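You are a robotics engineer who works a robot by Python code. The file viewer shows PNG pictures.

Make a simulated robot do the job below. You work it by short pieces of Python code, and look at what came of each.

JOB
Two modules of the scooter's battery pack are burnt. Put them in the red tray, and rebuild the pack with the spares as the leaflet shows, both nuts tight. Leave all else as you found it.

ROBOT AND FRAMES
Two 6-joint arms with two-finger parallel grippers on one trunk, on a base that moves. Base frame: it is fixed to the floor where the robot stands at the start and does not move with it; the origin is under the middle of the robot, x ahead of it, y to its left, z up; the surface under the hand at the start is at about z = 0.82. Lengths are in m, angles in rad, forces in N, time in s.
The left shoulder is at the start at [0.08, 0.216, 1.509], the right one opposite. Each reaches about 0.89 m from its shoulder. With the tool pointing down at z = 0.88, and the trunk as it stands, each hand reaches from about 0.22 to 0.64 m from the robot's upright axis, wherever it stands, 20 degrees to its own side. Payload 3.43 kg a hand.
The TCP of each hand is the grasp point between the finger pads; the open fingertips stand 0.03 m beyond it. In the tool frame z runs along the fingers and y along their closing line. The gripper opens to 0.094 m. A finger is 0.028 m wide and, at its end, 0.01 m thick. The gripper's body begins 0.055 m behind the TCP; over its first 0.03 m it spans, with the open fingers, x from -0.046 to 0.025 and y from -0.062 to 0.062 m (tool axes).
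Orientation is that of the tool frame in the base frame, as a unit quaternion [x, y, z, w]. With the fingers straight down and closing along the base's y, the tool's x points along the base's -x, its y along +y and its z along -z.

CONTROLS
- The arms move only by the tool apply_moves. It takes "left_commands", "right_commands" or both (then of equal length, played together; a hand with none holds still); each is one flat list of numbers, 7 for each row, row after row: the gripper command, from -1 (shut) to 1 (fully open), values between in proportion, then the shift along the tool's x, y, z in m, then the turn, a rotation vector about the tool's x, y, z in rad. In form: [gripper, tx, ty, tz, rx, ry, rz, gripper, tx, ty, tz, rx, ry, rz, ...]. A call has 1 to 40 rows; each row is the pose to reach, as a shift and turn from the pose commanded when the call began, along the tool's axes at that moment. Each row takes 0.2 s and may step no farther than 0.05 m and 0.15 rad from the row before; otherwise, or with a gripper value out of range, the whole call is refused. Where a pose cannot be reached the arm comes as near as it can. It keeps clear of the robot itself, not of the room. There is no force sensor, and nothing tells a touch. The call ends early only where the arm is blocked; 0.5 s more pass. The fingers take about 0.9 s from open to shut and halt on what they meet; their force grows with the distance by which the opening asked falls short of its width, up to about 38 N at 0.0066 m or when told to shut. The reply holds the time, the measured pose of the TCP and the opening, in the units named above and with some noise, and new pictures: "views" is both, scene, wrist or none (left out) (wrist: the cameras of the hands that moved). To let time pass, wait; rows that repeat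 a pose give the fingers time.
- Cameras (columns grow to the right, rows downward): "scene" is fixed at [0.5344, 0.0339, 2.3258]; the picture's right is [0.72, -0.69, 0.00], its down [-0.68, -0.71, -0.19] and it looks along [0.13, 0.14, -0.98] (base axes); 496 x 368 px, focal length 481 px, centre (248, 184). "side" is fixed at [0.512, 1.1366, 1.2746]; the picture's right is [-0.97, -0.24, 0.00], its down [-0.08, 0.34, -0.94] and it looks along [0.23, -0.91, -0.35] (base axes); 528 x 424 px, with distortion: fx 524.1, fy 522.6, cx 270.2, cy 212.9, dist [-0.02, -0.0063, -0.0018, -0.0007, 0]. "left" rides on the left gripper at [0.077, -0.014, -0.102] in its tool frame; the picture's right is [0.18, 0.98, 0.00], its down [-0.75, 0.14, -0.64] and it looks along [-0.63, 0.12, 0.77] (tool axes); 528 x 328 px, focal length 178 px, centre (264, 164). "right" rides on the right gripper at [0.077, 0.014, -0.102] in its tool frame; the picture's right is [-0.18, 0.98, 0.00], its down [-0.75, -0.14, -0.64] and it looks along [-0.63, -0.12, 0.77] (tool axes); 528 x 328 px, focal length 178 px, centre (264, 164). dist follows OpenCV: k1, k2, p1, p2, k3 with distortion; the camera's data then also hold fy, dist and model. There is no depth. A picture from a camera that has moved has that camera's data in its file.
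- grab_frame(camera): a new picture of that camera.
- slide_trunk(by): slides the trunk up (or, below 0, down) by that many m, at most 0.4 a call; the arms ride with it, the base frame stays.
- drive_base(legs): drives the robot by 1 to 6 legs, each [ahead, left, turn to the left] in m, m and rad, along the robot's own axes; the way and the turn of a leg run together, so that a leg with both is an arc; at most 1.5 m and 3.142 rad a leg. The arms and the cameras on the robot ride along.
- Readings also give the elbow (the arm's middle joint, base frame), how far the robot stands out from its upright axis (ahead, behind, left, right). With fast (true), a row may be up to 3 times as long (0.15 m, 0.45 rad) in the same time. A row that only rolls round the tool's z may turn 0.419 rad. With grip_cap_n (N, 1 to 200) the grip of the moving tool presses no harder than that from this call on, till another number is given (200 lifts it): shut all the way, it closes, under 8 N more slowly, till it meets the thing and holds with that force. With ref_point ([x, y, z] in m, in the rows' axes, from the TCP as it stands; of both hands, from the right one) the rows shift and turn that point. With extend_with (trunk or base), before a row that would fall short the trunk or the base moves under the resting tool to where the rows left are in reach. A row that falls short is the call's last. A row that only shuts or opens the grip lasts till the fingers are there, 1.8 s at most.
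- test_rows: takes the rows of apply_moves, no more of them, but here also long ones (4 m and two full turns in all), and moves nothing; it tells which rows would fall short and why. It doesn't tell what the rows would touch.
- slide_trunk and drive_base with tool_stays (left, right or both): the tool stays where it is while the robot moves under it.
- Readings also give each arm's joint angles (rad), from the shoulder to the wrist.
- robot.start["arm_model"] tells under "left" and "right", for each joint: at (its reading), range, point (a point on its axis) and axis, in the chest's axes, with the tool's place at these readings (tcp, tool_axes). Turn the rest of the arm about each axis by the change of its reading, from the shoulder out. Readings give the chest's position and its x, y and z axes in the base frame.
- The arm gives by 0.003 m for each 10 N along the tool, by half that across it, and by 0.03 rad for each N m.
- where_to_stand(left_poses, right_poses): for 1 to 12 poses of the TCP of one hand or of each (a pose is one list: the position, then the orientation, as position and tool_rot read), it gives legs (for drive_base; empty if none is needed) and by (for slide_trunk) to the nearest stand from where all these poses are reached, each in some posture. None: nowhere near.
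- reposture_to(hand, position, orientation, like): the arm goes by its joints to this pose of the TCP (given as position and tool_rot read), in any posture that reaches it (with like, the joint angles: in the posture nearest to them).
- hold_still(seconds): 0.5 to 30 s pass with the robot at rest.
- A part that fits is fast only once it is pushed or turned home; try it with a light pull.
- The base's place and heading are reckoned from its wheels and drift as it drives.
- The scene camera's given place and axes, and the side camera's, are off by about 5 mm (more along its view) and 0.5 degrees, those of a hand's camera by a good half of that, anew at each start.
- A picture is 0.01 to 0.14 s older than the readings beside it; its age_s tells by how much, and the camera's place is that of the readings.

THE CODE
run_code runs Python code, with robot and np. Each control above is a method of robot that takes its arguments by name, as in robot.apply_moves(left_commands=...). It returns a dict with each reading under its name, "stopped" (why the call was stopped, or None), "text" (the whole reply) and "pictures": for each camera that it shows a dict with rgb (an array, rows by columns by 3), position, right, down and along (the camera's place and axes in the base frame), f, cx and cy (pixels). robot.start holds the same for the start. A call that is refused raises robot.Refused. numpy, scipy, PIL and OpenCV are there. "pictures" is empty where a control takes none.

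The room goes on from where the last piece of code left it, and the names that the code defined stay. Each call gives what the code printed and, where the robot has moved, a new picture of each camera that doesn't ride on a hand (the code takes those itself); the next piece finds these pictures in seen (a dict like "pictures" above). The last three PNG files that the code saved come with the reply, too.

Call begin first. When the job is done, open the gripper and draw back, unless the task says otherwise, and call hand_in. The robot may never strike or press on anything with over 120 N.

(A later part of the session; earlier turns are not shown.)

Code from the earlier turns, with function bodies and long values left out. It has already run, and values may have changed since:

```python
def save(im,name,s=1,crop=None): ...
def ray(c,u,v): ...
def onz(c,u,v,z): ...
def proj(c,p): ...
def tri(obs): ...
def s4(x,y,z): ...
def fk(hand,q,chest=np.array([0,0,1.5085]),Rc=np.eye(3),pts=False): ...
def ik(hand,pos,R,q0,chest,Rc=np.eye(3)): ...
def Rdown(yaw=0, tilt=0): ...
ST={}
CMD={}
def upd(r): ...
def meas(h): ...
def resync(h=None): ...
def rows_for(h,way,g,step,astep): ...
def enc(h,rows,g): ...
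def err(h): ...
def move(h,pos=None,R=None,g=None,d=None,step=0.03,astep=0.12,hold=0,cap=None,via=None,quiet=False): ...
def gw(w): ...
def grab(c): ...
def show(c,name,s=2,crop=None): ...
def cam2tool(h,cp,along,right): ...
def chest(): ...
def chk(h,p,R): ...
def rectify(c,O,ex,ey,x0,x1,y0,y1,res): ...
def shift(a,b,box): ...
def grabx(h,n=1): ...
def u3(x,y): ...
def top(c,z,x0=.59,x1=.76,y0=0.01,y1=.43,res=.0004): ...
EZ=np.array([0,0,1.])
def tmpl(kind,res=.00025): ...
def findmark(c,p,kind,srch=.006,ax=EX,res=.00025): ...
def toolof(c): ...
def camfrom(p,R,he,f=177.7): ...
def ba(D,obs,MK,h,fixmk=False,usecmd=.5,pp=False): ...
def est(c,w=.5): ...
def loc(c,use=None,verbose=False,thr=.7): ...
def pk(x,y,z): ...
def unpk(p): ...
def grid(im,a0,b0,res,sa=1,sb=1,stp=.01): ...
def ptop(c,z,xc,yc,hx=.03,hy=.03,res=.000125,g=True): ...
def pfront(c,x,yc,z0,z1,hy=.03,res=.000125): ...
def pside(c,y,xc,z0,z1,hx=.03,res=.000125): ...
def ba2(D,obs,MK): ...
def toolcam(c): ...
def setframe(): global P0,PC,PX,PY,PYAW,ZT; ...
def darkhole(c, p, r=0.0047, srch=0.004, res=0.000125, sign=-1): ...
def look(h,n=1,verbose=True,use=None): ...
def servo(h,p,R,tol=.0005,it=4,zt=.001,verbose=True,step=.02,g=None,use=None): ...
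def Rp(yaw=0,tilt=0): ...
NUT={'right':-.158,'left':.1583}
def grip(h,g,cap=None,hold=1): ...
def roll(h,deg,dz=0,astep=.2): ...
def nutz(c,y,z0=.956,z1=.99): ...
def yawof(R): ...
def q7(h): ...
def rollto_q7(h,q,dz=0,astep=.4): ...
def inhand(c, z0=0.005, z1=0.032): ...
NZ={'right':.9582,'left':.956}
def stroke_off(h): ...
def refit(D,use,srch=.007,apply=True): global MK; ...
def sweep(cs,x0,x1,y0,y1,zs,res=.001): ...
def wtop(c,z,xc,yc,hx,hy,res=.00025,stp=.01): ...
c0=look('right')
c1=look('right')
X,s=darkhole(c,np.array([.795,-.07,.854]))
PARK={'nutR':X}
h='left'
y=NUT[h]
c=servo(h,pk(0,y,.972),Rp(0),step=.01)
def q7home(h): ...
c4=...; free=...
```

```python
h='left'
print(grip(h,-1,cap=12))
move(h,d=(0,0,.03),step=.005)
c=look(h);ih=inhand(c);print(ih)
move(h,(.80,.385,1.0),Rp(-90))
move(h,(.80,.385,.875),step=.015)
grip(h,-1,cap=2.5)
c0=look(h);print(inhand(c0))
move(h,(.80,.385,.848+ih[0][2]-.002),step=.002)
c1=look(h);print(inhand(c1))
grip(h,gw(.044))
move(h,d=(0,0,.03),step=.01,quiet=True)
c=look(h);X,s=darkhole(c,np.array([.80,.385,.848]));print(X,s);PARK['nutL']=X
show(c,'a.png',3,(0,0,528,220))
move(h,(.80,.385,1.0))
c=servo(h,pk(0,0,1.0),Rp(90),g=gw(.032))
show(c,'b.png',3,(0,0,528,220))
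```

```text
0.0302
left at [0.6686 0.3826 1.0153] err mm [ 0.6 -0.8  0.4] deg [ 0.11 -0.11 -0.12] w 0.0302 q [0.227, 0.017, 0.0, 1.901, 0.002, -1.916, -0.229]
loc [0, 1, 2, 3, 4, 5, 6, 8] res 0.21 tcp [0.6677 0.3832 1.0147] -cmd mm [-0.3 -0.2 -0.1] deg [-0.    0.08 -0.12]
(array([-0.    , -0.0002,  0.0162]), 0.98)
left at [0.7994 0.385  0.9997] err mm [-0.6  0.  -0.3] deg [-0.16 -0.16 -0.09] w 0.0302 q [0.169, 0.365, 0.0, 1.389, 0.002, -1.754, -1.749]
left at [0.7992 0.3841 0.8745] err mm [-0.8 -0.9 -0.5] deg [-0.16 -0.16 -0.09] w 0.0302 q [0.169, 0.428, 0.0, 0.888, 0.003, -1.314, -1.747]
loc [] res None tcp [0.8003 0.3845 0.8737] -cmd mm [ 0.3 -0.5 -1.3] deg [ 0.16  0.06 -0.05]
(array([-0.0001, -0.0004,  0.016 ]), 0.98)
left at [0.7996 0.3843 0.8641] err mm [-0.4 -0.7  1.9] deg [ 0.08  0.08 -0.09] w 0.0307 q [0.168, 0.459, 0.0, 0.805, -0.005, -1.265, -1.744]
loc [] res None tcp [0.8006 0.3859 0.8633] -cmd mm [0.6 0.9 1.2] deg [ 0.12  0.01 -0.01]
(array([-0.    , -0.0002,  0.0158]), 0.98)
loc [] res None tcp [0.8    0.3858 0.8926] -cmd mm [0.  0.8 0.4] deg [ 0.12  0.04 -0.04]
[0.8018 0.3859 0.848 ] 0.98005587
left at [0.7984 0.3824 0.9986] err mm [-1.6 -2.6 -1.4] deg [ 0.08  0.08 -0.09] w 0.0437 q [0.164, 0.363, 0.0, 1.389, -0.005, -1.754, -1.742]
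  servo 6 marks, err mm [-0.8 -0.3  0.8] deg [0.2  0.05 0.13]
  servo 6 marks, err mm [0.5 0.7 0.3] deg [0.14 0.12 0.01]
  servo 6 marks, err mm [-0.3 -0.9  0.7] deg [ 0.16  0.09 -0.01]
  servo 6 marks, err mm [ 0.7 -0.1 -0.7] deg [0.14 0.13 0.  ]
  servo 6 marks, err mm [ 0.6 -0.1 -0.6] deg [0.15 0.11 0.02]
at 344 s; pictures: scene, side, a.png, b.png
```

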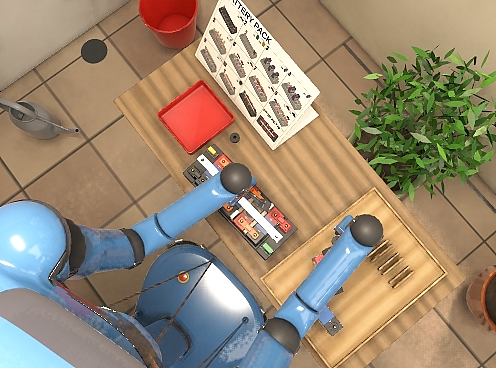

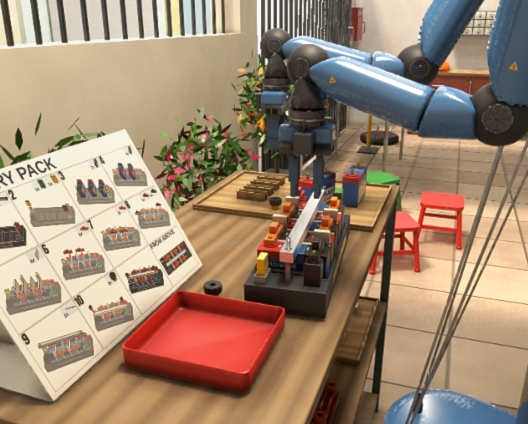

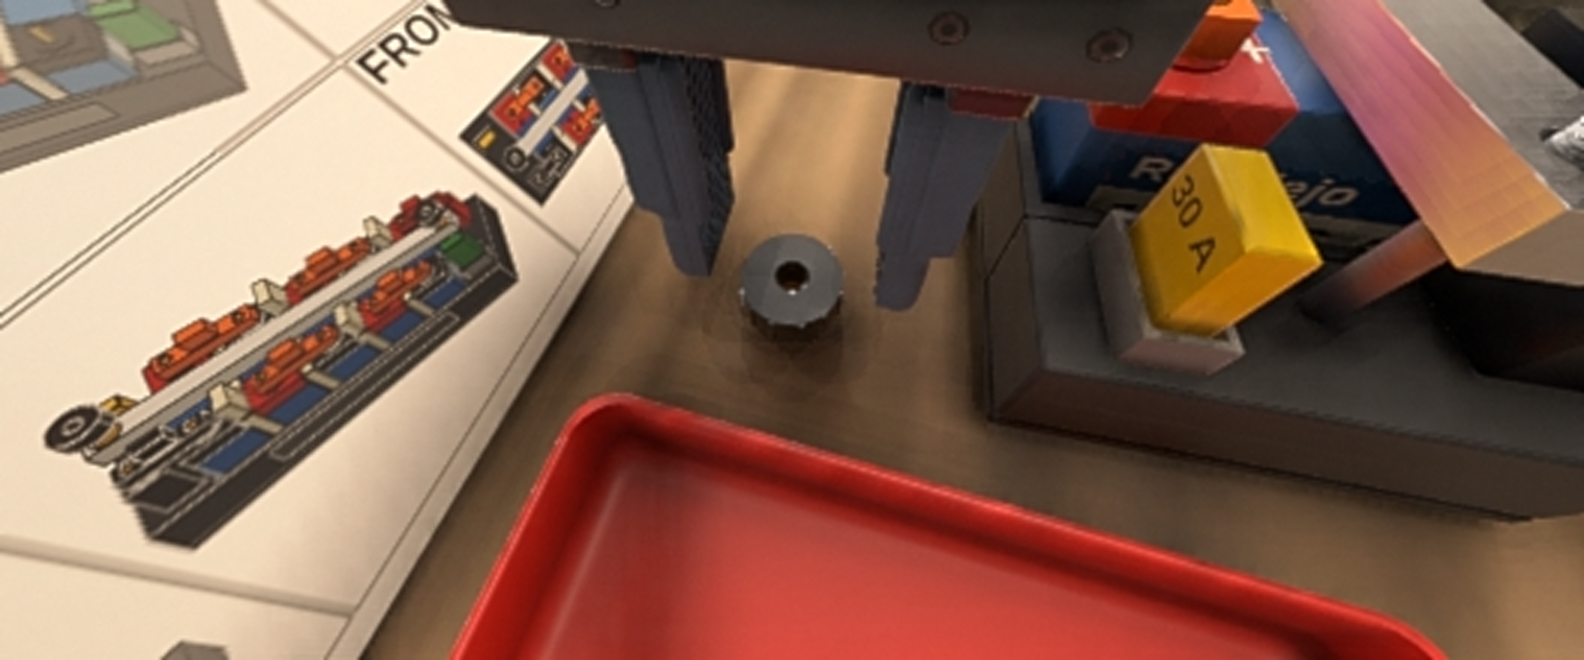

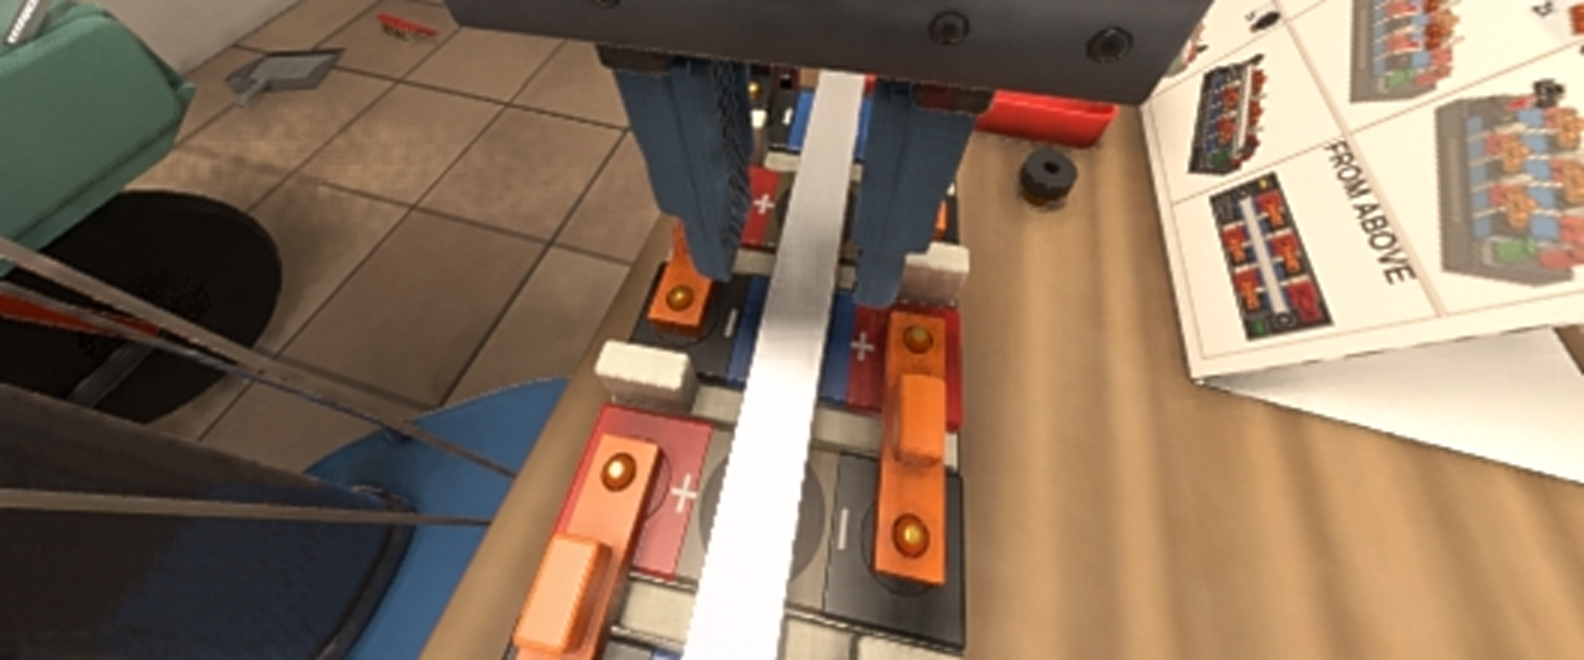

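```python
c=servo(h,pk(0,0,.965),Rp(90),step=.01,it=2)
c=servo(h,pk(0,0,.9445),Rp(90),step=.005,it=3)
print(grip(h,-1,cap=30))
cb0=look(h,2)
move(h,d=(0,0,.012),step=.002)
cb1=look(h,2)
show(cb0,'a.png',3,(0,0,528,220));show(cb1,'b.png',3,(0,0,528,220))
```

```text
servo 3 marks, err mm [-2.6  1.  -0.5] deg [ 0.12  0.06 -0.01]
  servo 3 marks, err mm [ 0.1 -1.1 -0.3] deg [ 0.1   0.1  -0.03]
  servo 3 marks, err mm [0.6 0.1 0.5] deg [ 0.13  0.11 -0.02]
  servo 3 marks, err mm [-0.9 -0.6  1.2] deg [ 0.12  0.15 -0.02]
  servo 3 marks, err mm [ 0.4 -0.6 -0.2] deg [ 0.15  0.11 -0.03]
  servo 3 marks, err mm [ 0.2  0.1 -0.4] deg [ 0.12  0.12 -0.01]
0.0215
loc [6, 7] res 0.05 tcp [0.6672 0.2257 0.9437] -cmd mm [-0.1 -0.6  0.1] deg [ 0.1   0.16 -0.05]
left at [0.6688 0.2264 0.9541] err mm [ 1.5  0.1 -1.6] deg [ 0.32 -0.   -0.09] w 0.0215 q [-0.222, -0.007, 0.0, 1.737, -0.003, -1.733, 1.785]
loc [7] res 0.01 tcp [0.6674 0.2261 0.9546] -cmd mm [ 0.1 -0.2 -1. ] deg [ 0.1   0.09 -0.08]
at 351 s; pictures: scene, side, a.png, b.png
```

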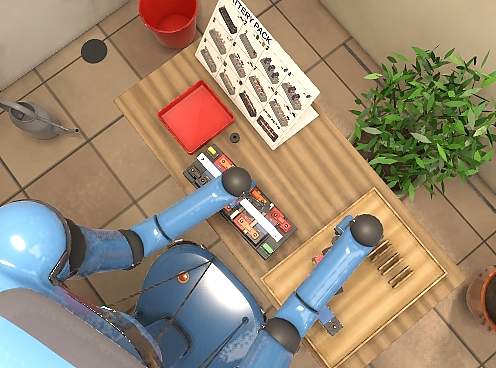

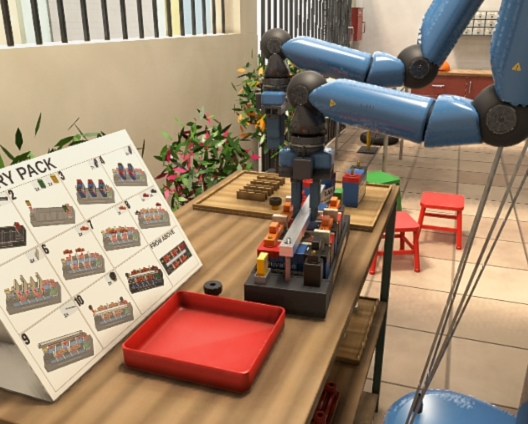

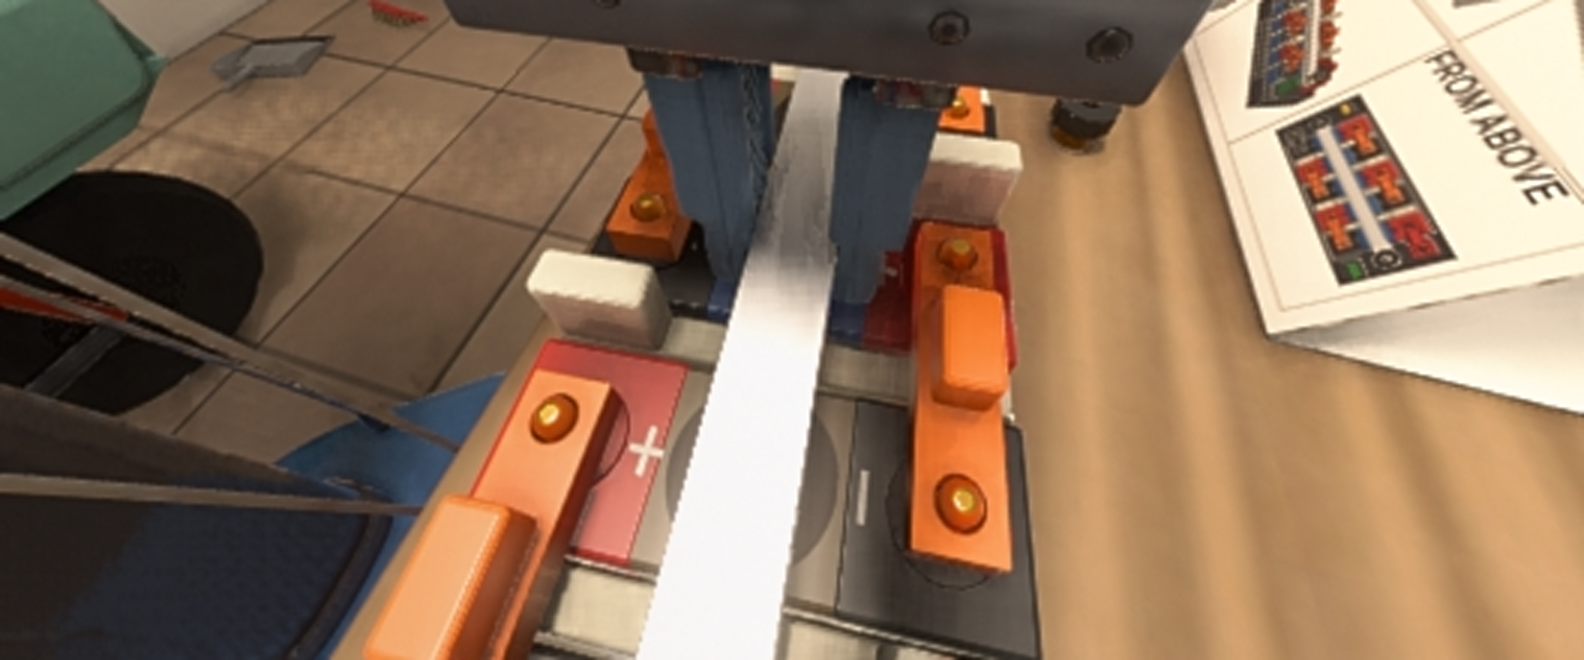

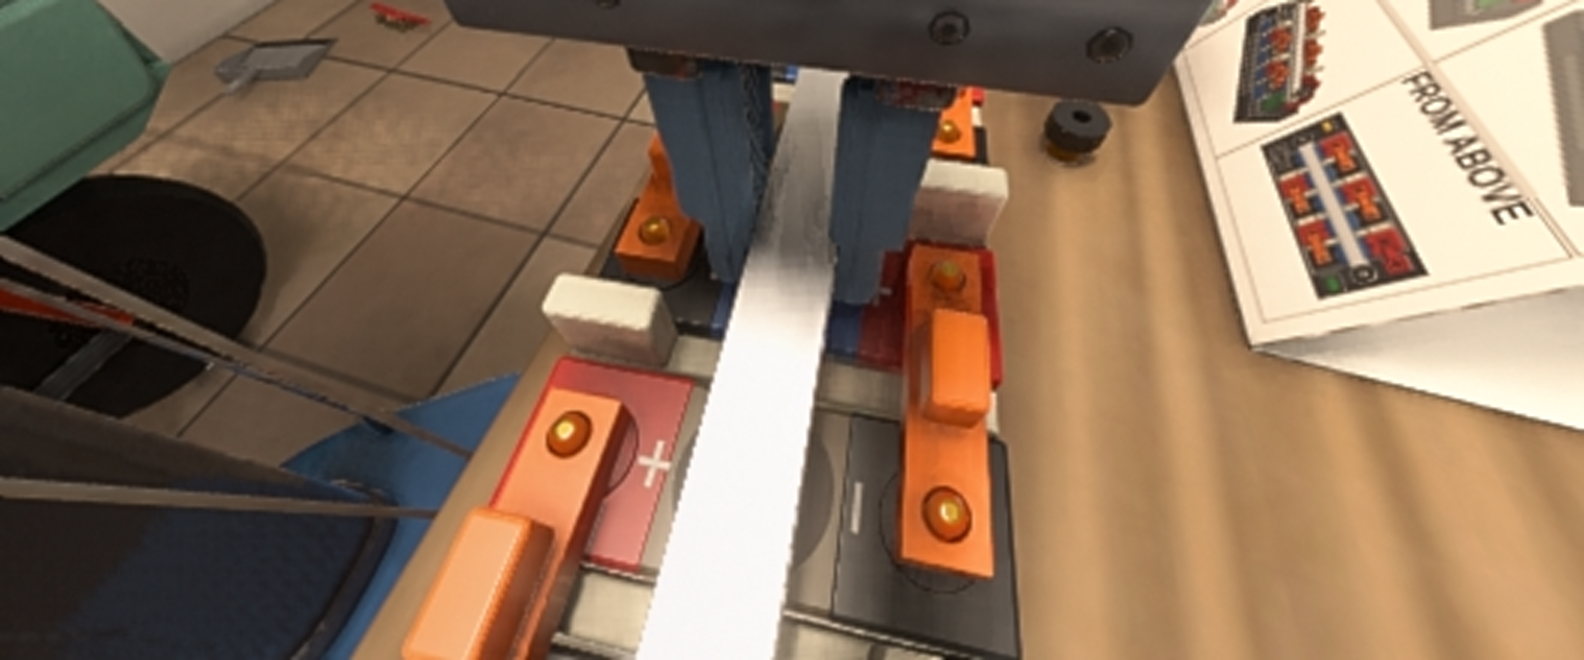

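```python
move(h,d=(0,0,.045),step=.004)
cb2=look(h,2)
def trunk(by):
    z0=ST['chest position'][2]
    r=upd(robot.slide_trunk(by=by));upd(robot.hold_still(seconds=.5));dz=ST['chest position'][2]-z0
    for k in CMD: CMD[k]=(CMD[k][0]+EZ*dz,CMD[k][1])
    print('trunk',ST['chest position'],r['stopped'],[np.round(err(k)[0]*1e3,1) for k in CMD])
move(h,(.85,.19,1.0),step=.02)
move('right',(.78,-.15,1.06))
show(cb2,'a.png',3,(0,0,528,220))
```

```text
left at [0.6664 0.2263 1.0002] err mm [-0.9 -0.  -0.5] deg [ 0.24  0.08 -0.09] w 0.0215 q [-0.223, 0.003, 0.0, 1.869, -0.003, -1.874, 1.785]
loc [4, 6] res 0.02 tcp [0.6659 0.2259 1.0005] -cmd mm [-1.4 -0.4 -0.2] deg [0.13 0.07 0.03]
left at [0.8509 0.19   0.9966] err mm [ 0.9  0.  -3.4] deg [ 0.24  0.08 -0.09] w 0.0215 q [-0.211, 0.55, 0.0, 1.086, -0.003, -1.639, 1.775]
right at [ 0.7822 -0.1518  1.0574] err mm [ 2.2 -1.8 -2.6] deg [ 0.34 -0.    0.06] w 0.0439 q [0.054, 0.326, 0.0, 1.634, 0.007, -1.96, -0.047]
at 358 s; pictures: scene, side, a.png
```

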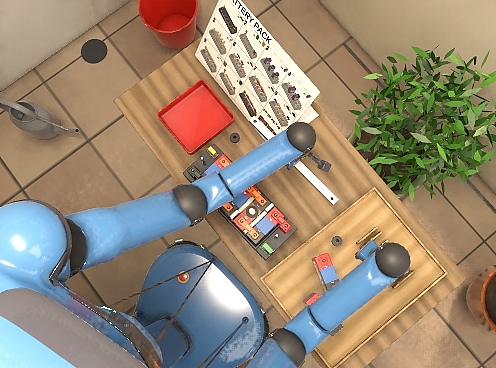

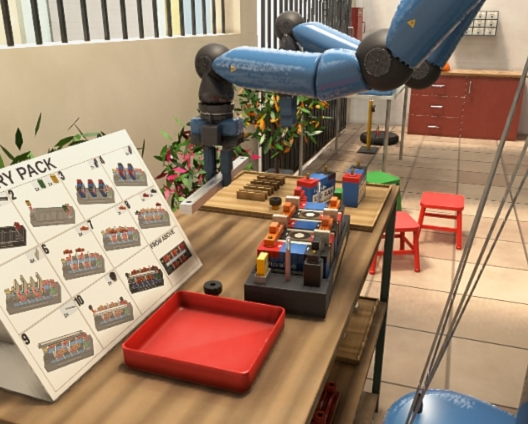

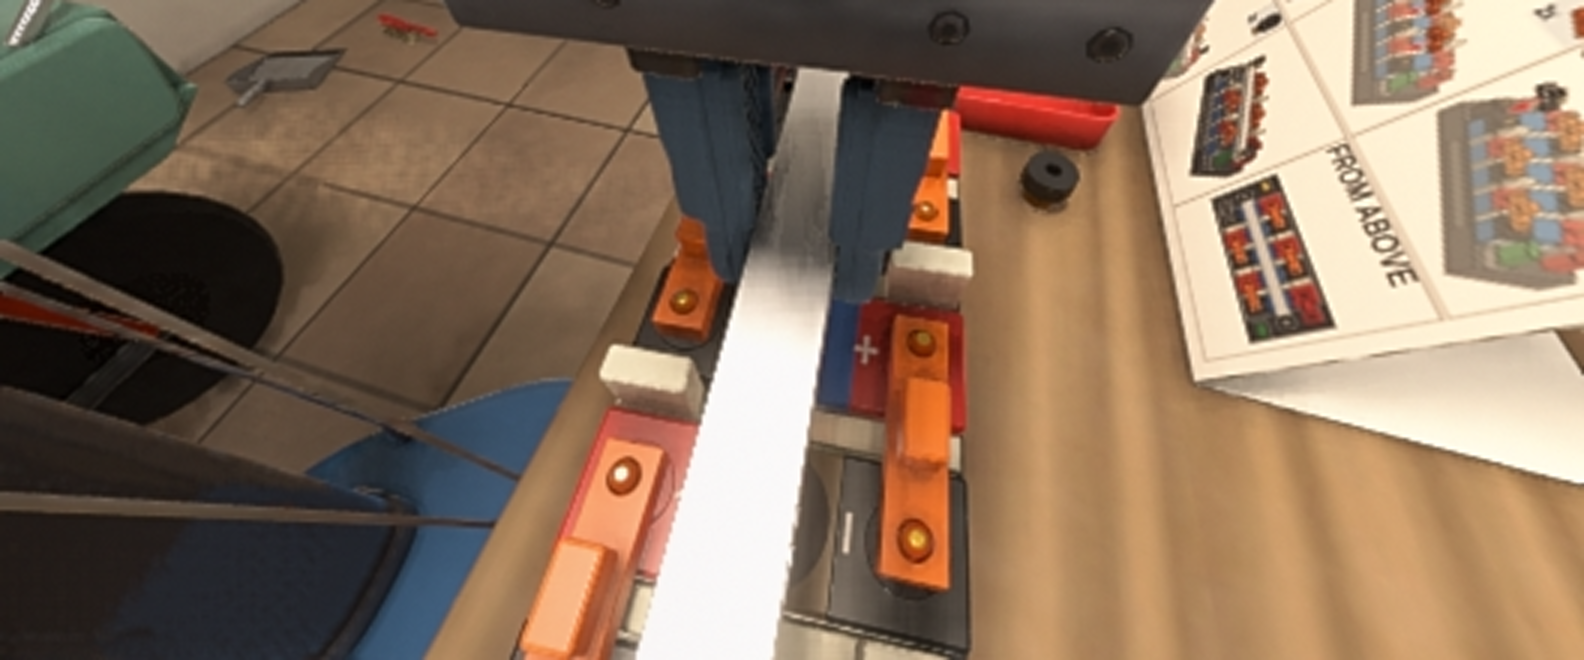

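```python
trunk(-.07)
print(chk(h,(.85,.19,.852),CMD[h][1]))
move(h,(.85,.19,.862),step=.012)
cb3=look(h)
move(h,(.85,.19,.8515),step=.002)
cb4=look(h,2)
grip(h,gw(.032))
cb5=look(h,2)
PARK['bar']=(cb4['p'].copy(),CMD[h][0].copy())
move(h,d=(0,0,.06),step=.01)
trunk(.07)
show(cb4,'a.png',3,(0,0,528,220));show(cb5,'b.png',3,(0,0,528,220))
```

```text
trunk [0.2432, 0.0888, 1.4379] None [array([ 1.6, -0.3, -2. ]), array([-0.1, -2.2, -3.1])]
(array([-0.21,  0.61,  0.  ,  0.75,  0.  , -1.35,  1.78]), np.float64(0.0))
left at [0.8499 0.1894 0.861 ] err mm [-0.1 -0.6 -1. ] deg [ 0.24  0.24 -0.09] w 0.0215 q [-0.213, 0.595, 0.0, 0.796, -0.003, -1.395, 1.778]
loc [] res None tcp [0.8505 0.189  0.8617] -cmd mm [ 0.5 -1.  -0.3] deg [ 0.12  0.13 -0.05]
left at [0.85   0.1892 0.8529] err mm [ 0.  -0.8  1.4] deg [ 0.4  -0.08 -0.09] w 0.0215 q [-0.213, 0.611, 0.0, 0.74, -0.003, -1.353, 1.778]
loc [] res None tcp [0.8498 0.1888 0.8517] -cmd mm [-0.2 -1.2  0.2] deg [ 0.16  0.06 -0.06]
loc [] res None tcp [0.85   0.1893 0.8507] -cmd mm [-0.  -0.7 -0.8] deg [ 0.12  0.06 -0.07]
left at [0.8502 0.1904 0.9092] err mm [ 0.2  0.4 -2.3] deg [ 0.4  -0.08 -0.09] w 0.0316 q [-0.213, 0.552, 0.0, 1.028, -0.003, -1.581, 1.777]
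trunk [0.2423, 0.0887, 1.5078] None [array([ 0.3,  0.7, -1.2]), array([ 1.6, -2.7, -2.2])]
at 367 s; pictures: scene, side, a.png, b.png
```

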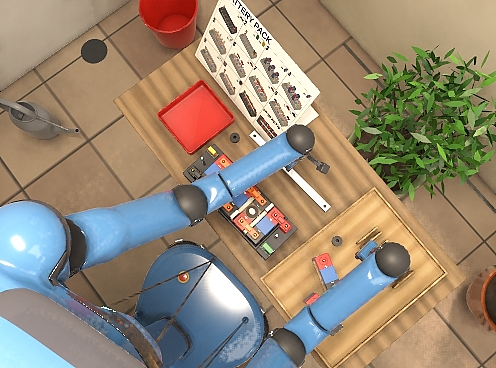

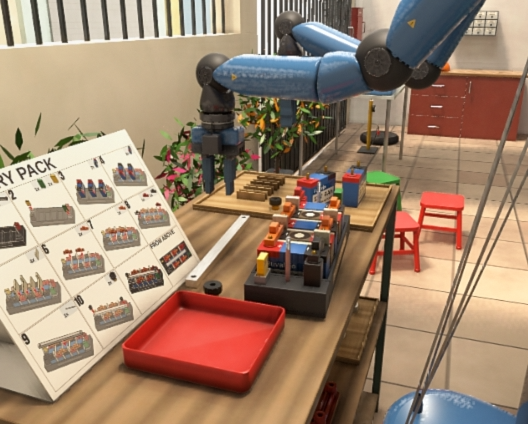

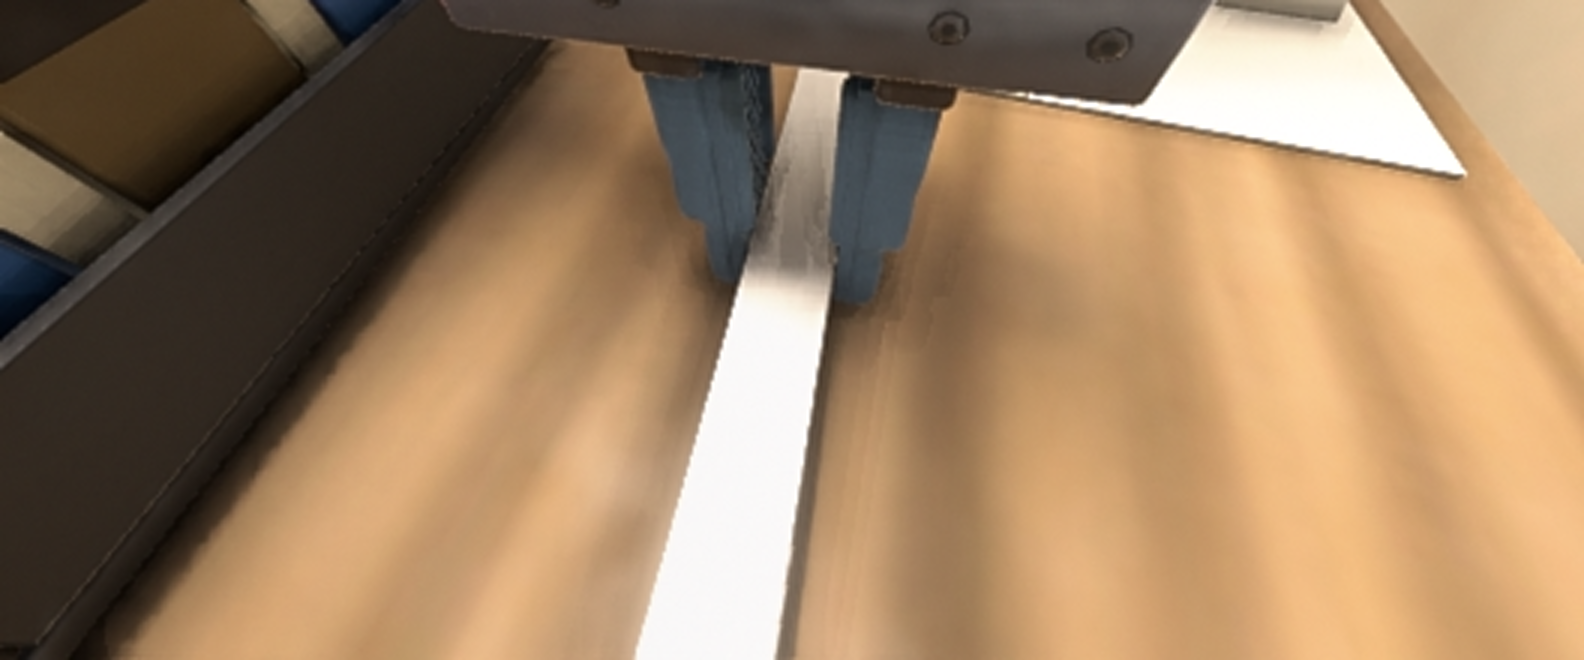

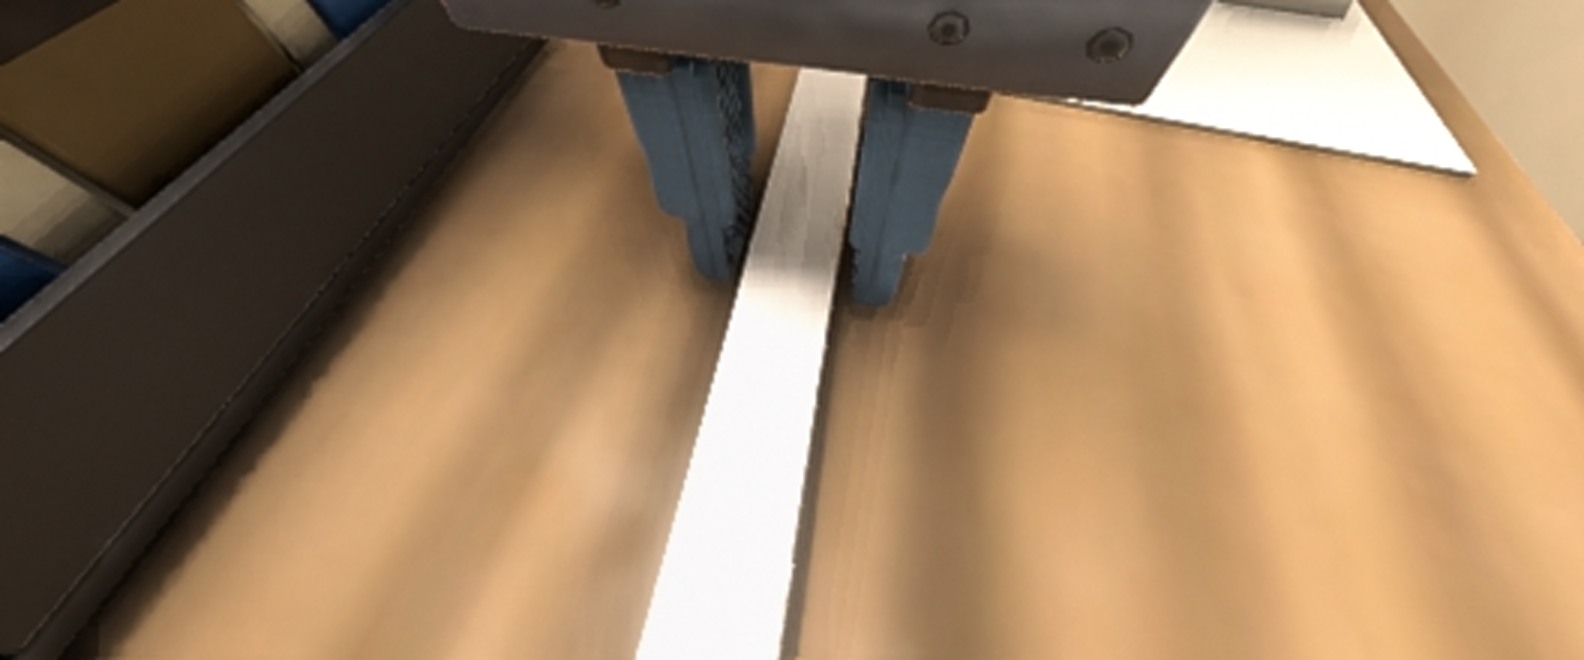

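```python
LINK={'f12':(.0415,.084),'f34':(.0415,-.028),'n23':(-.0415,.028),'n45':(-.0415,-.084)}
REF={}
move('left',(.80,.22,1.0))
trunk(-.04)
h='left';n='n23';x,y=LINK[n]
c=servo(h,pk(x,y,.975),Rp(90),g=gw(.028),it=2)
c=servo(h,pk(x,y,.9455),Rp(90),step=.006,it=3)
print(grip(h,-1,cap=30))
c0=look(h,2);REF[n]=c0
move(h,d=(0,0,.008),step=.001)
c1=look(h,2)
show(c0,'a.png',3,(0,0,528,220));show(c1,'b.png',3,(0,0,528,220))
```

```text
left at [0.8018 0.2217 0.9994] err mm [ 1.8  1.7 -0.6] deg [ 0.32 -0.   -0.09] w 0.0316 q [-0.171, 0.374, 0.0, 1.377, -0.003, -1.751, 1.737]
trunk [0.2429, 0.0886, 1.4706] None [array([ 3.1,  0.4, -3.7]), array([ 1.7, -1.7, -5.5])]
  servo 4 marks, err mm [ 0.6 -0.5 -3.1] deg [0.18 0.12 0.01]
  servo 4 marks, err mm [ 0.5 -0.2 -0.6] deg [ 0.17  0.19 -0.02]
  servo 4 marks, err mm [-0.3 -0.5  0.6] deg [0.13 0.14 0.01]
  servo 3 marks, err mm [ 0.3  0.4 -2.4] deg [ 0.09  0.19 -0.06]
  servo 3 marks, err mm [ 0.5  0.5 -0.6] deg [ 0.13  0.15 -0.09]
  servo 4 marks, err mm [0.4 0.3 0.1] deg [ 0.16  0.16 -0.01]
  servo 3 marks, err mm [ 0.1 -0.3 -1.5] deg [ 0.15  0.16 -0.04]
0.0172
loc [2, 4, 5] res 0.08 tcp [0.6259 0.2535 0.9443] -cmd mm [ 1.2  0.8 -3.5] deg [-0.07  0.05 -0.06]
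left at [0.626  0.2539 0.9517] err mm [ 1.3  1.2 -4.1] deg [-0.    0.   -0.09] w 0.0172 q [-0.166, -0.124, 0.0, 1.97, 0.0, -1.847, 1.73]
loc [0, 2, 4, 5] res 0.1 tcp [0.6259 0.2524 0.9521] -cmd mm [ 1.2 -0.3 -3.7] deg [-0.03  0.11  0.02]
at 380 s; pictures: scene, side, a.png, b.png
```

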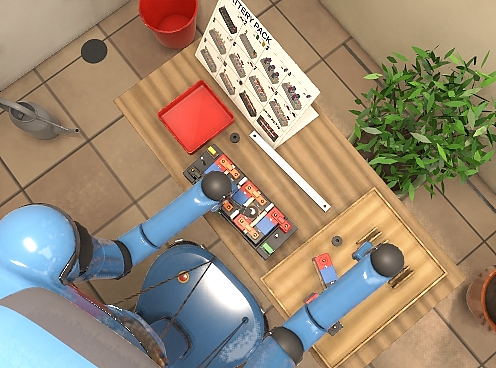

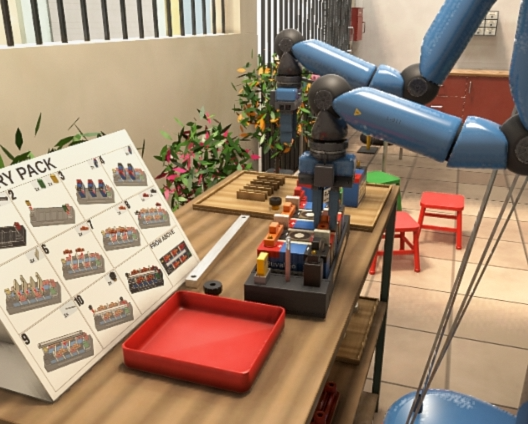

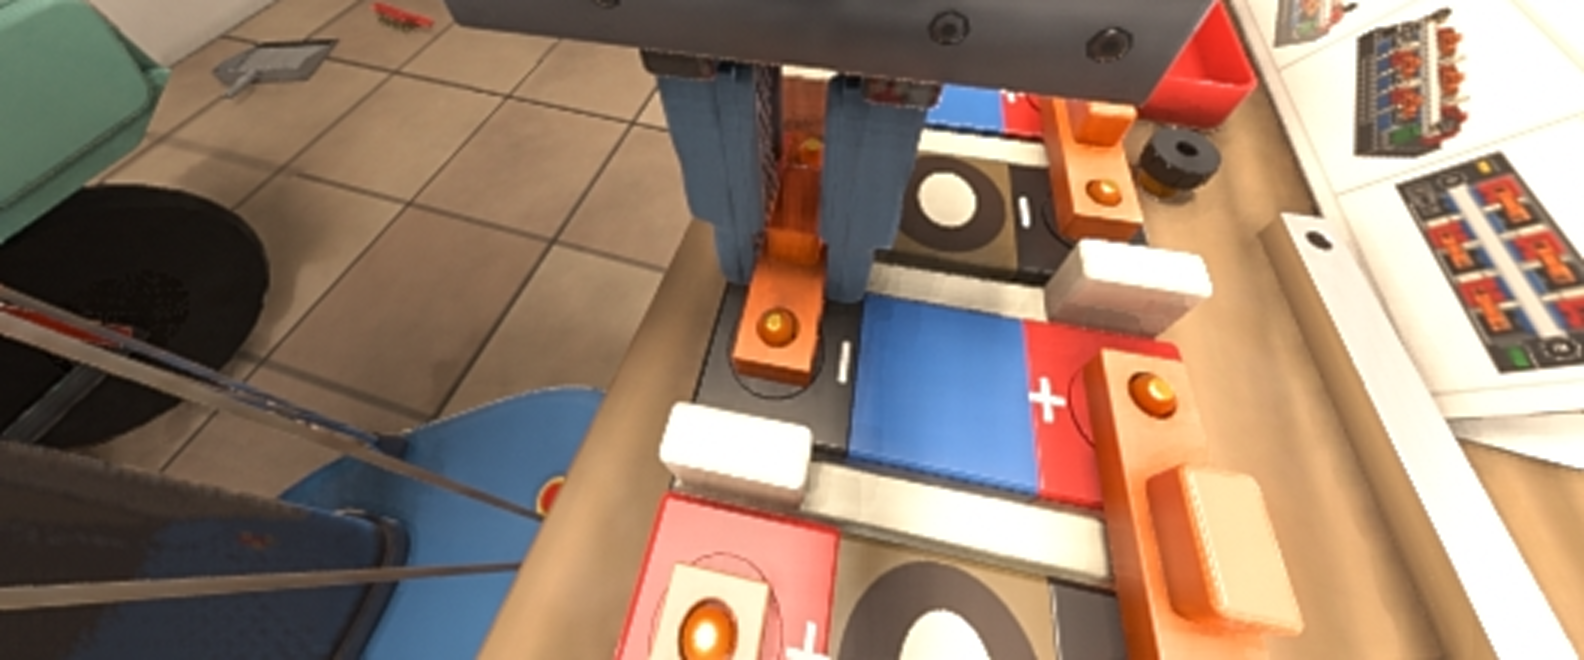

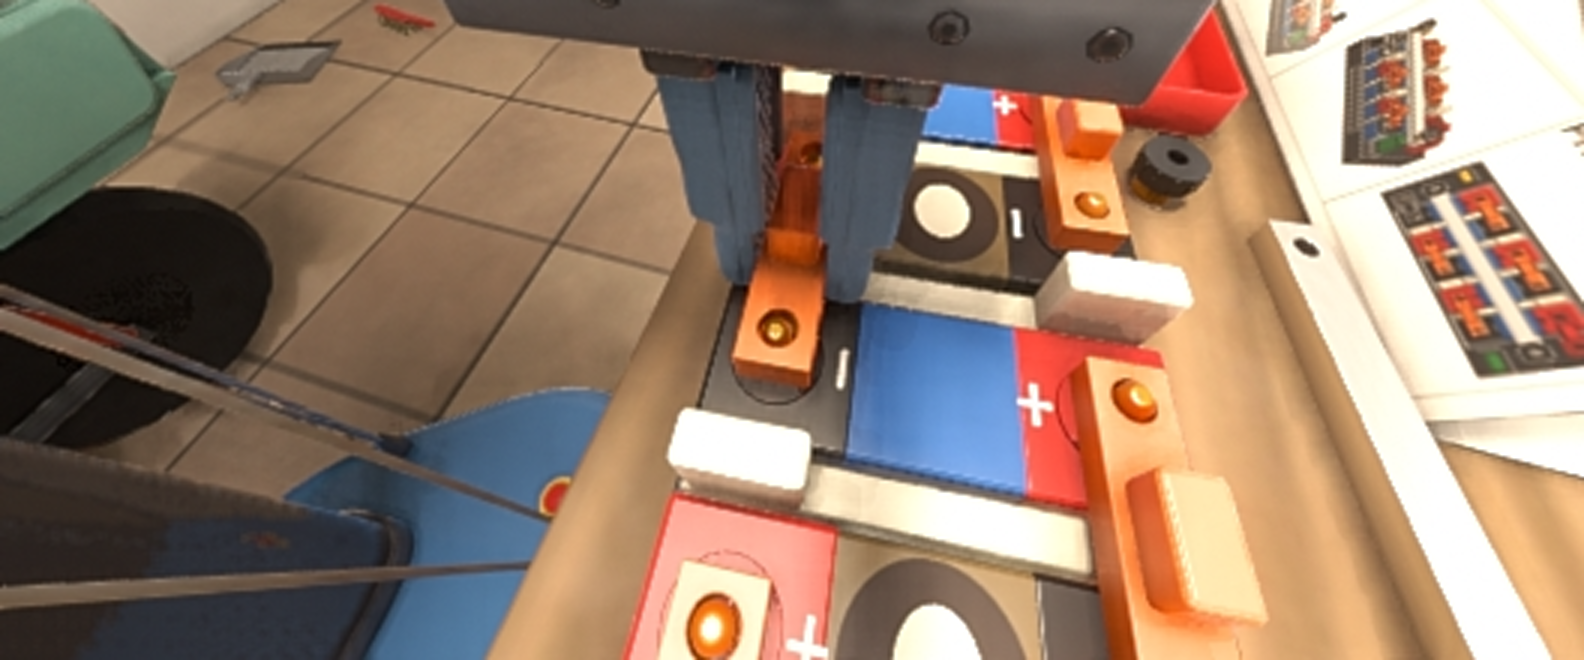

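```python
NB={'left':1,'right':1}
_move=move
def move(h,*a,**k):
    p0=CMD[h][0].copy();nb=k.pop('nb',False)
    r=_move(h,*a,**k)
    if not nb and np.linalg.norm(CMD[h][0]-p0)>.035:
        NB[h]+=1;e=err(h)[0]
        if np.linalg.norm(e)<.008: CMD[h]=(CMD[h][0]+e/min(NB[h],15),CMD[h][1])
    return r
def trunk(by):
    r=upd(robot.slide_trunk(by=by));upd(robot.hold_still(seconds=.5))
    for k in CMD: CMD[k]=(meas(k)[0],CMD[k][1]);NB[k]=1
    print('trunk',ST['chest position'],r['stopped'])
CMD['left']=(CMD['left'][0]+[.001,0,-.003],CMD['left'][1]);NB['left']=4
CMD['right']=(meas('right')[0],CMD['right'][1])
def park_link(h,n,py,dz):
    # dz: TCP height above the link's underside
    p=CMD[h][0];move(h,(p[0],p[1],.992),step=.006)
    move(h,(.803,py,.992),step=.025)
    move(h,(.803,py,.82+dz+.012),step=.02)
    move(h,(.803,py,.82+dz),step=.002)
    c=look(h,2);PARK[n]=(c['p'].copy(),CMD[h][0].copy(),CMD[h][1].copy())
    grip(h,gw(.028))
    c2=look(h,2,verbose=False)
    move(h,(.803,py,.992),step=.02)
    return c,c2
c,c2=park_link('left','n23',.22,.9443-.9135)
show(c,'a.png',3,(0,0,528,220));show(c2,'b.png',3,(0,0,528,220))
```

```text
left at [0.6266 0.2524 0.9909] err mm [ 0.9 -0.3 -1.1] deg [ 0.08 -0.08 -0.  ] w 0.0172 q [-0.168, -0.099, 0.0, 2.073, -0.002, -1.972, 1.731]
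left at [0.805  0.2216 0.9921] err mm [2.  1.6 0.1] deg [-0.    0.   -0.09] w 0.0172 q [-0.168, 0.394, 0.0, 1.449, 0.0, -1.841, 1.731]
left at [0.8038 0.2195 0.8629] err mm [ 0.8 -0.5  0.1] deg [-0.    0.   -0.09] w 0.0172 q [-0.171, 0.414, 0.0, 1.007, 0.0, -1.421, 1.735]
left at [0.8031 0.2195 0.8509] err mm [ 0.1 -0.5  0.1] deg [-0.    0.   -0.09] w 0.0172 q [-0.171, 0.426, 0.0, 0.946, 0.0, -1.372, 1.735]
loc [] res None tcp [0.8035 0.2194 0.8515] -cmd mm [ 0.5 -0.6  0.7] deg [ 0.03  0.05 -0.02]
left at [0.8033 0.2208 0.9918] err mm [ 0.3  0.8 -0.2] deg [ 0.08 -0.08 -0.09] w 0.0278 q [-0.169, 0.384, 0.0, 1.454, 0.0, -1.836, 1.735]
at 390 s; pictures: scene, side, a.png, b.png
```

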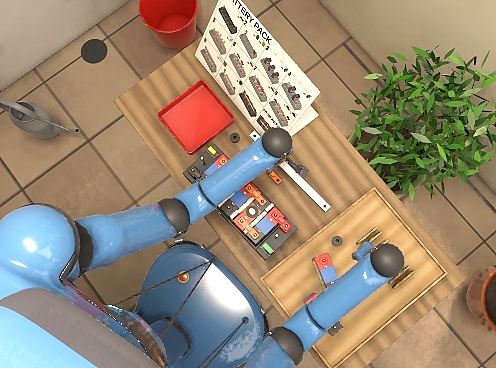

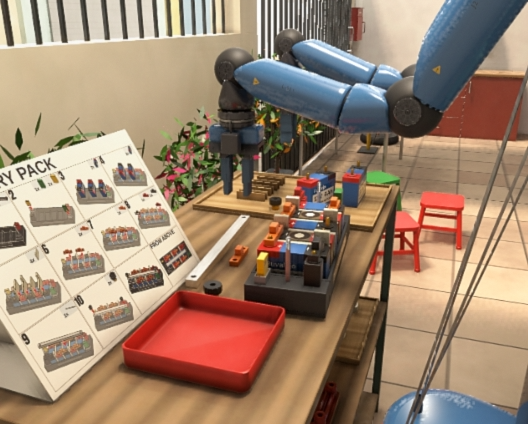

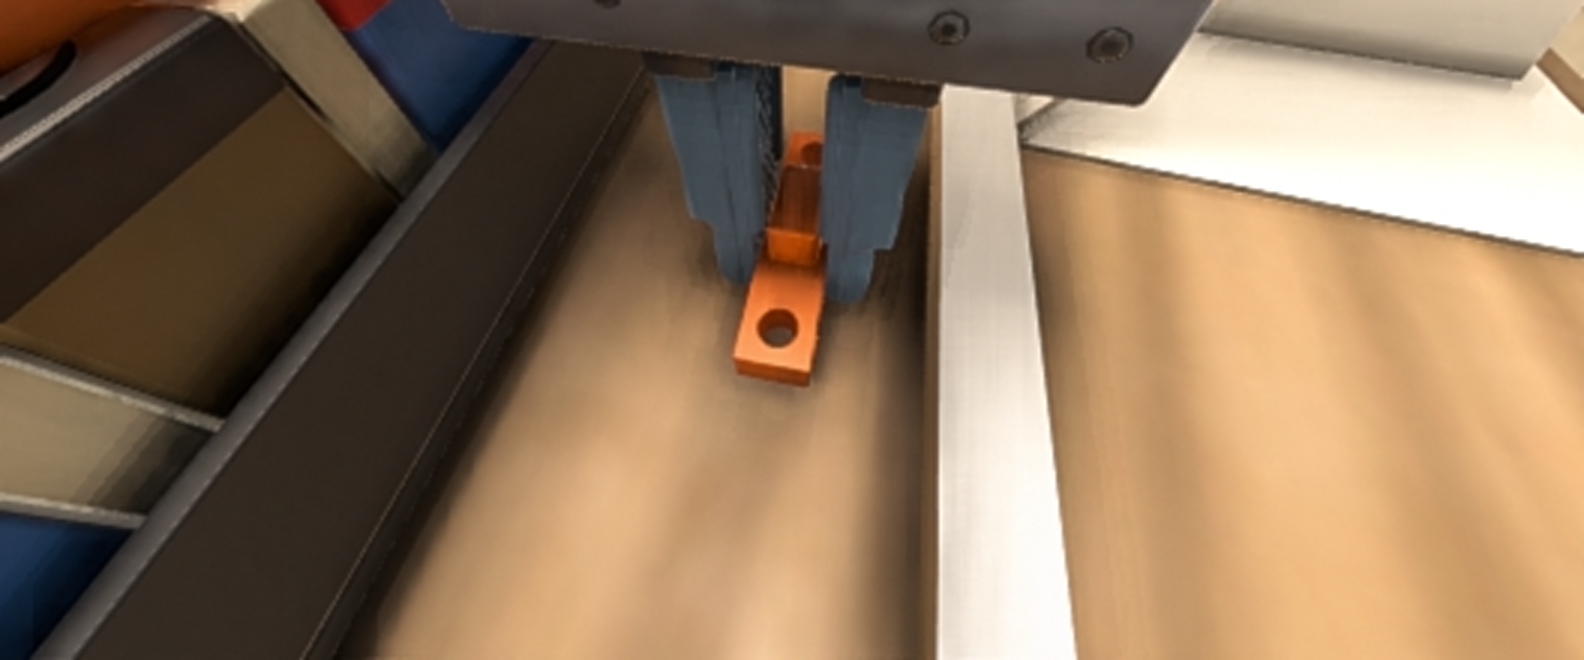

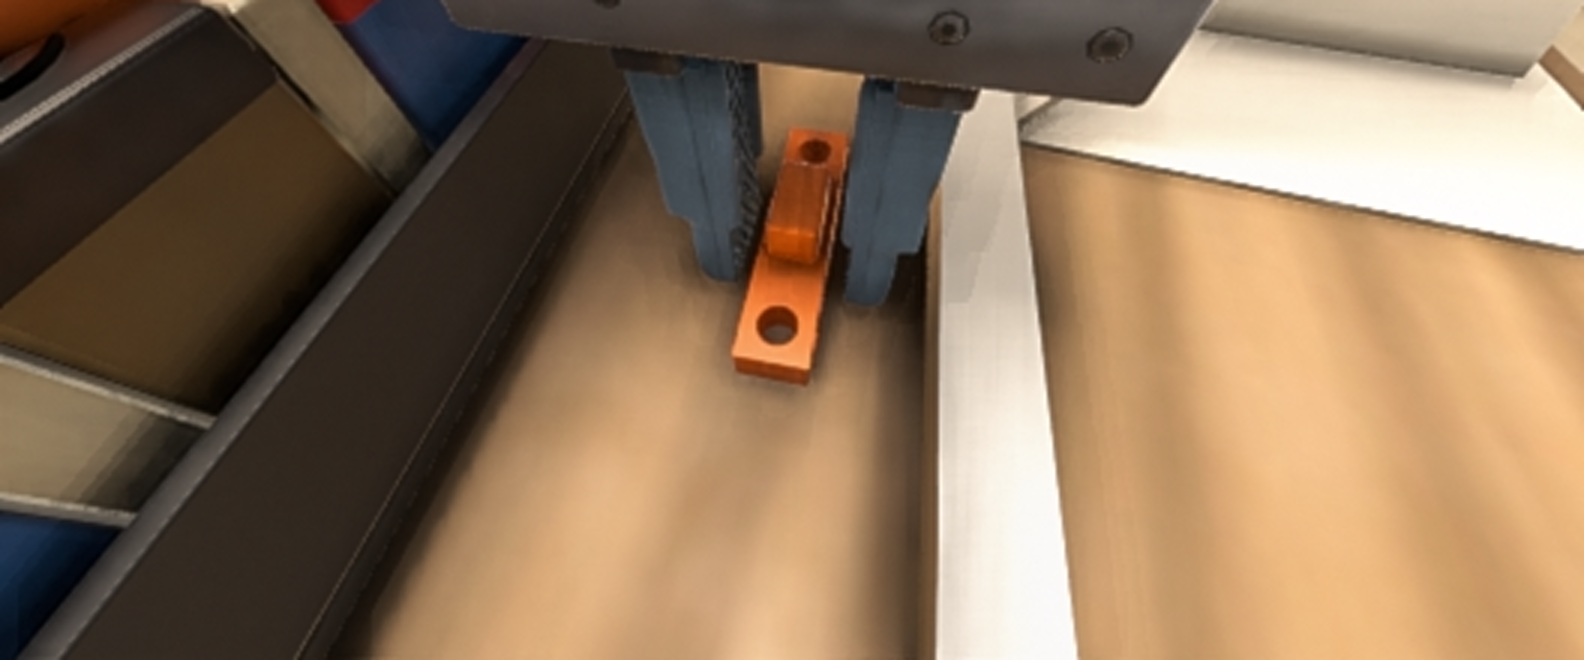

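```python
def pull_link(h,n,py):
    x,y=LINK[n]
    move(h,pk(x,y,.992),Rp(90),g=gw(.028),quiet=True)
    c=servo(h,pk(x,y,.975),Rp(90),it=1,verbose=False)
    c=servo(h,pk(x,y,.9455),Rp(90),step=.006,it=3,tol=.0007)
    w=grip(h,-1,cap=30);print('w',w);assert .015<w<.02
    c0=look(h,2);REF[n]=c0
    move(h,d=(0,0,.01),step=.0015)
    c1=look(h);assert c1['p'][2]-c0['p'][2]>.006
    return (c0,c1)+park_link(h,n,py,c0['p'][2]-.9138)
A=pull_link('left','f12',.305)
B=pull_link('left','f34',.135)
move('left',(.70,.42,.995))
save(np.vstack([c['rgb'][:200,130:400][::-1,::-1] for c in A]),'a.png',2)
save(np.vstack([c['rgb'][:200,130:400][::-1,::-1] for c in B]),'b.png',2)
```

```text
servo 5 marks, err mm [-0.2 -0.5  0.4] deg [0.07 0.05 0.01]
w 0.0169
loc [1, 2, 3, 5] res 0.17 tcp [0.7097 0.3086 0.946 ] -cmd mm [ 0.7 -0.6  0.5] deg [ 0.08  0.07 -0.03]
left at [0.7085 0.3095 0.9553] err mm [-0.5  0.4 -0.2] deg [-0.  0. -0.] w 0.0169 q [0.016, 0.093, 0.0, 1.745, 0.0, -1.838, 1.548]
loc [1, 2, 3, 5] res 0.16 tcp [0.7088 0.3088 0.9558] -cmd mm [-0.2 -0.4  0.3] deg [0.04 0.08 0.03]
left at [0.7103 0.31   0.9926] err mm [1.3 0.9 0.6] deg [-0.  0. -0.] w 0.0169 q [0.016, 0.113, 0.0, 1.836, 0.0, -1.95, 1.55]
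left at [0.8052 0.3052 0.9919] err mm [ 2.2  0.2 -0.1] deg [-0.    0.   -0.09] w 0.0169 q [0.003, 0.37, 0.0, 1.478, 0.0, -1.85, 1.56]
left at [0.8035 0.3055 0.8628] err mm [ 0.5  0.5 -1.4] deg [-0.  0. -0.] w 0.0169 q [0.003, 0.38, 0.0, 1.059, 0.0, -1.438, 1.56]
left at [0.8036 0.3044 0.8516] err mm [ 0.6 -0.6 -0.6] deg [-0.    0.   -0.09] w 0.0169 q [0.005, 0.398, 0.0, 0.995, 0.0, -1.393, 1.56]
loc [] res None tcp [0.8033 0.3047 0.852 ] -cmd mm [ 0.3 -0.3 -0.2] deg [-0.02  0.09  0.  ]
left at [0.8035 0.3044 0.9942] err mm [ 0.5 -0.6  2.2] deg [-0.    0.   -0.09] w 0.0279 q [0.005, 0.37, 0.0, 1.484, 0.0, -1.854, 1.56]
  servo 5 marks, err mm [-1.4 -1.1  0.1] deg [0.03 0.13 0.02]
  servo 5 marks, err mm [ 0.2  0.1 -0.3] deg [0.03 0.11 0.02]
w 0.017
loc [5, 6, 7, 9] res 0.03 tcp [0.7085 0.1966 0.9453] -cmd mm [-0.8 -1.4 -0.2] deg [0.03 0.04 0.04]
left at [0.7097 0.197  0.9546] err mm [ 0.4 -1.  -0.8] deg [ 0.08  0.08 -0.  ] w 0.017 q [-0.267, 0.131, 0.0, 1.695, 0.0, -1.827, 1.833]
loc [5, 6, 7, 9] res 0.09 tcp [0.708  0.1972 0.9551] -cmd mm [-1.3 -0.8 -0.4] deg [-0.    0.05  0.04]
left at [0.7097 0.1992 0.9918] err mm [ 0.4  1.2 -0.2] deg [-0.    0.   -0.09] w 0.017 q [-0.265, 0.15, 0.0, 1.787, 0.0, -1.939, 1.831]
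left at [0.8033 0.1329 0.991 ] err mm [ 0.3 -2.1 -1. ] deg [ 0.08  0.08 -0.09] w 0.017 q [-0.339, 0.454, 0.0, 1.344, 0.0, -1.798, 1.902]
left at [0.8042 0.1364 0.8617] err mm [ 1.2  1.4 -1.8] deg [-0.  0. -0.] w 0.017 q [-0.333, 0.499, 0.0, 0.864, 0.0, -1.365, 1.897]
left at [0.8035 0.1373 0.8512] err mm [ 0.5  2.3 -0.3] deg [ 0.08  0.08 -0.  ] w 0.017 q [-0.333, 0.517, 0.0, 0.798, 0.0, -1.316, 1.897]
loc [] res None tcp [0.8036 0.1351 0.8516] -cmd mm [0.6 0.1 0.1] deg [-0.01  0.11 -0.08]
left at [0.803  0.1359 0.9935] err mm [0.  0.9 1.5] deg [-0.  0. -0.] w 0.028 q [-0.335, 0.452, 0.0, 1.351, 0.0, -1.803, 1.901]
left at [0.7006 0.4198 0.9949] err mm [ 0.6 -0.2 -0.1] deg [-0.    0.   -0.09] w 0.028 q [0.3, 0.136, 0.0, 1.813, 0.002, -1.95, 1.265]
at 426 s; pictures: scene, side, a.png, b.png
```

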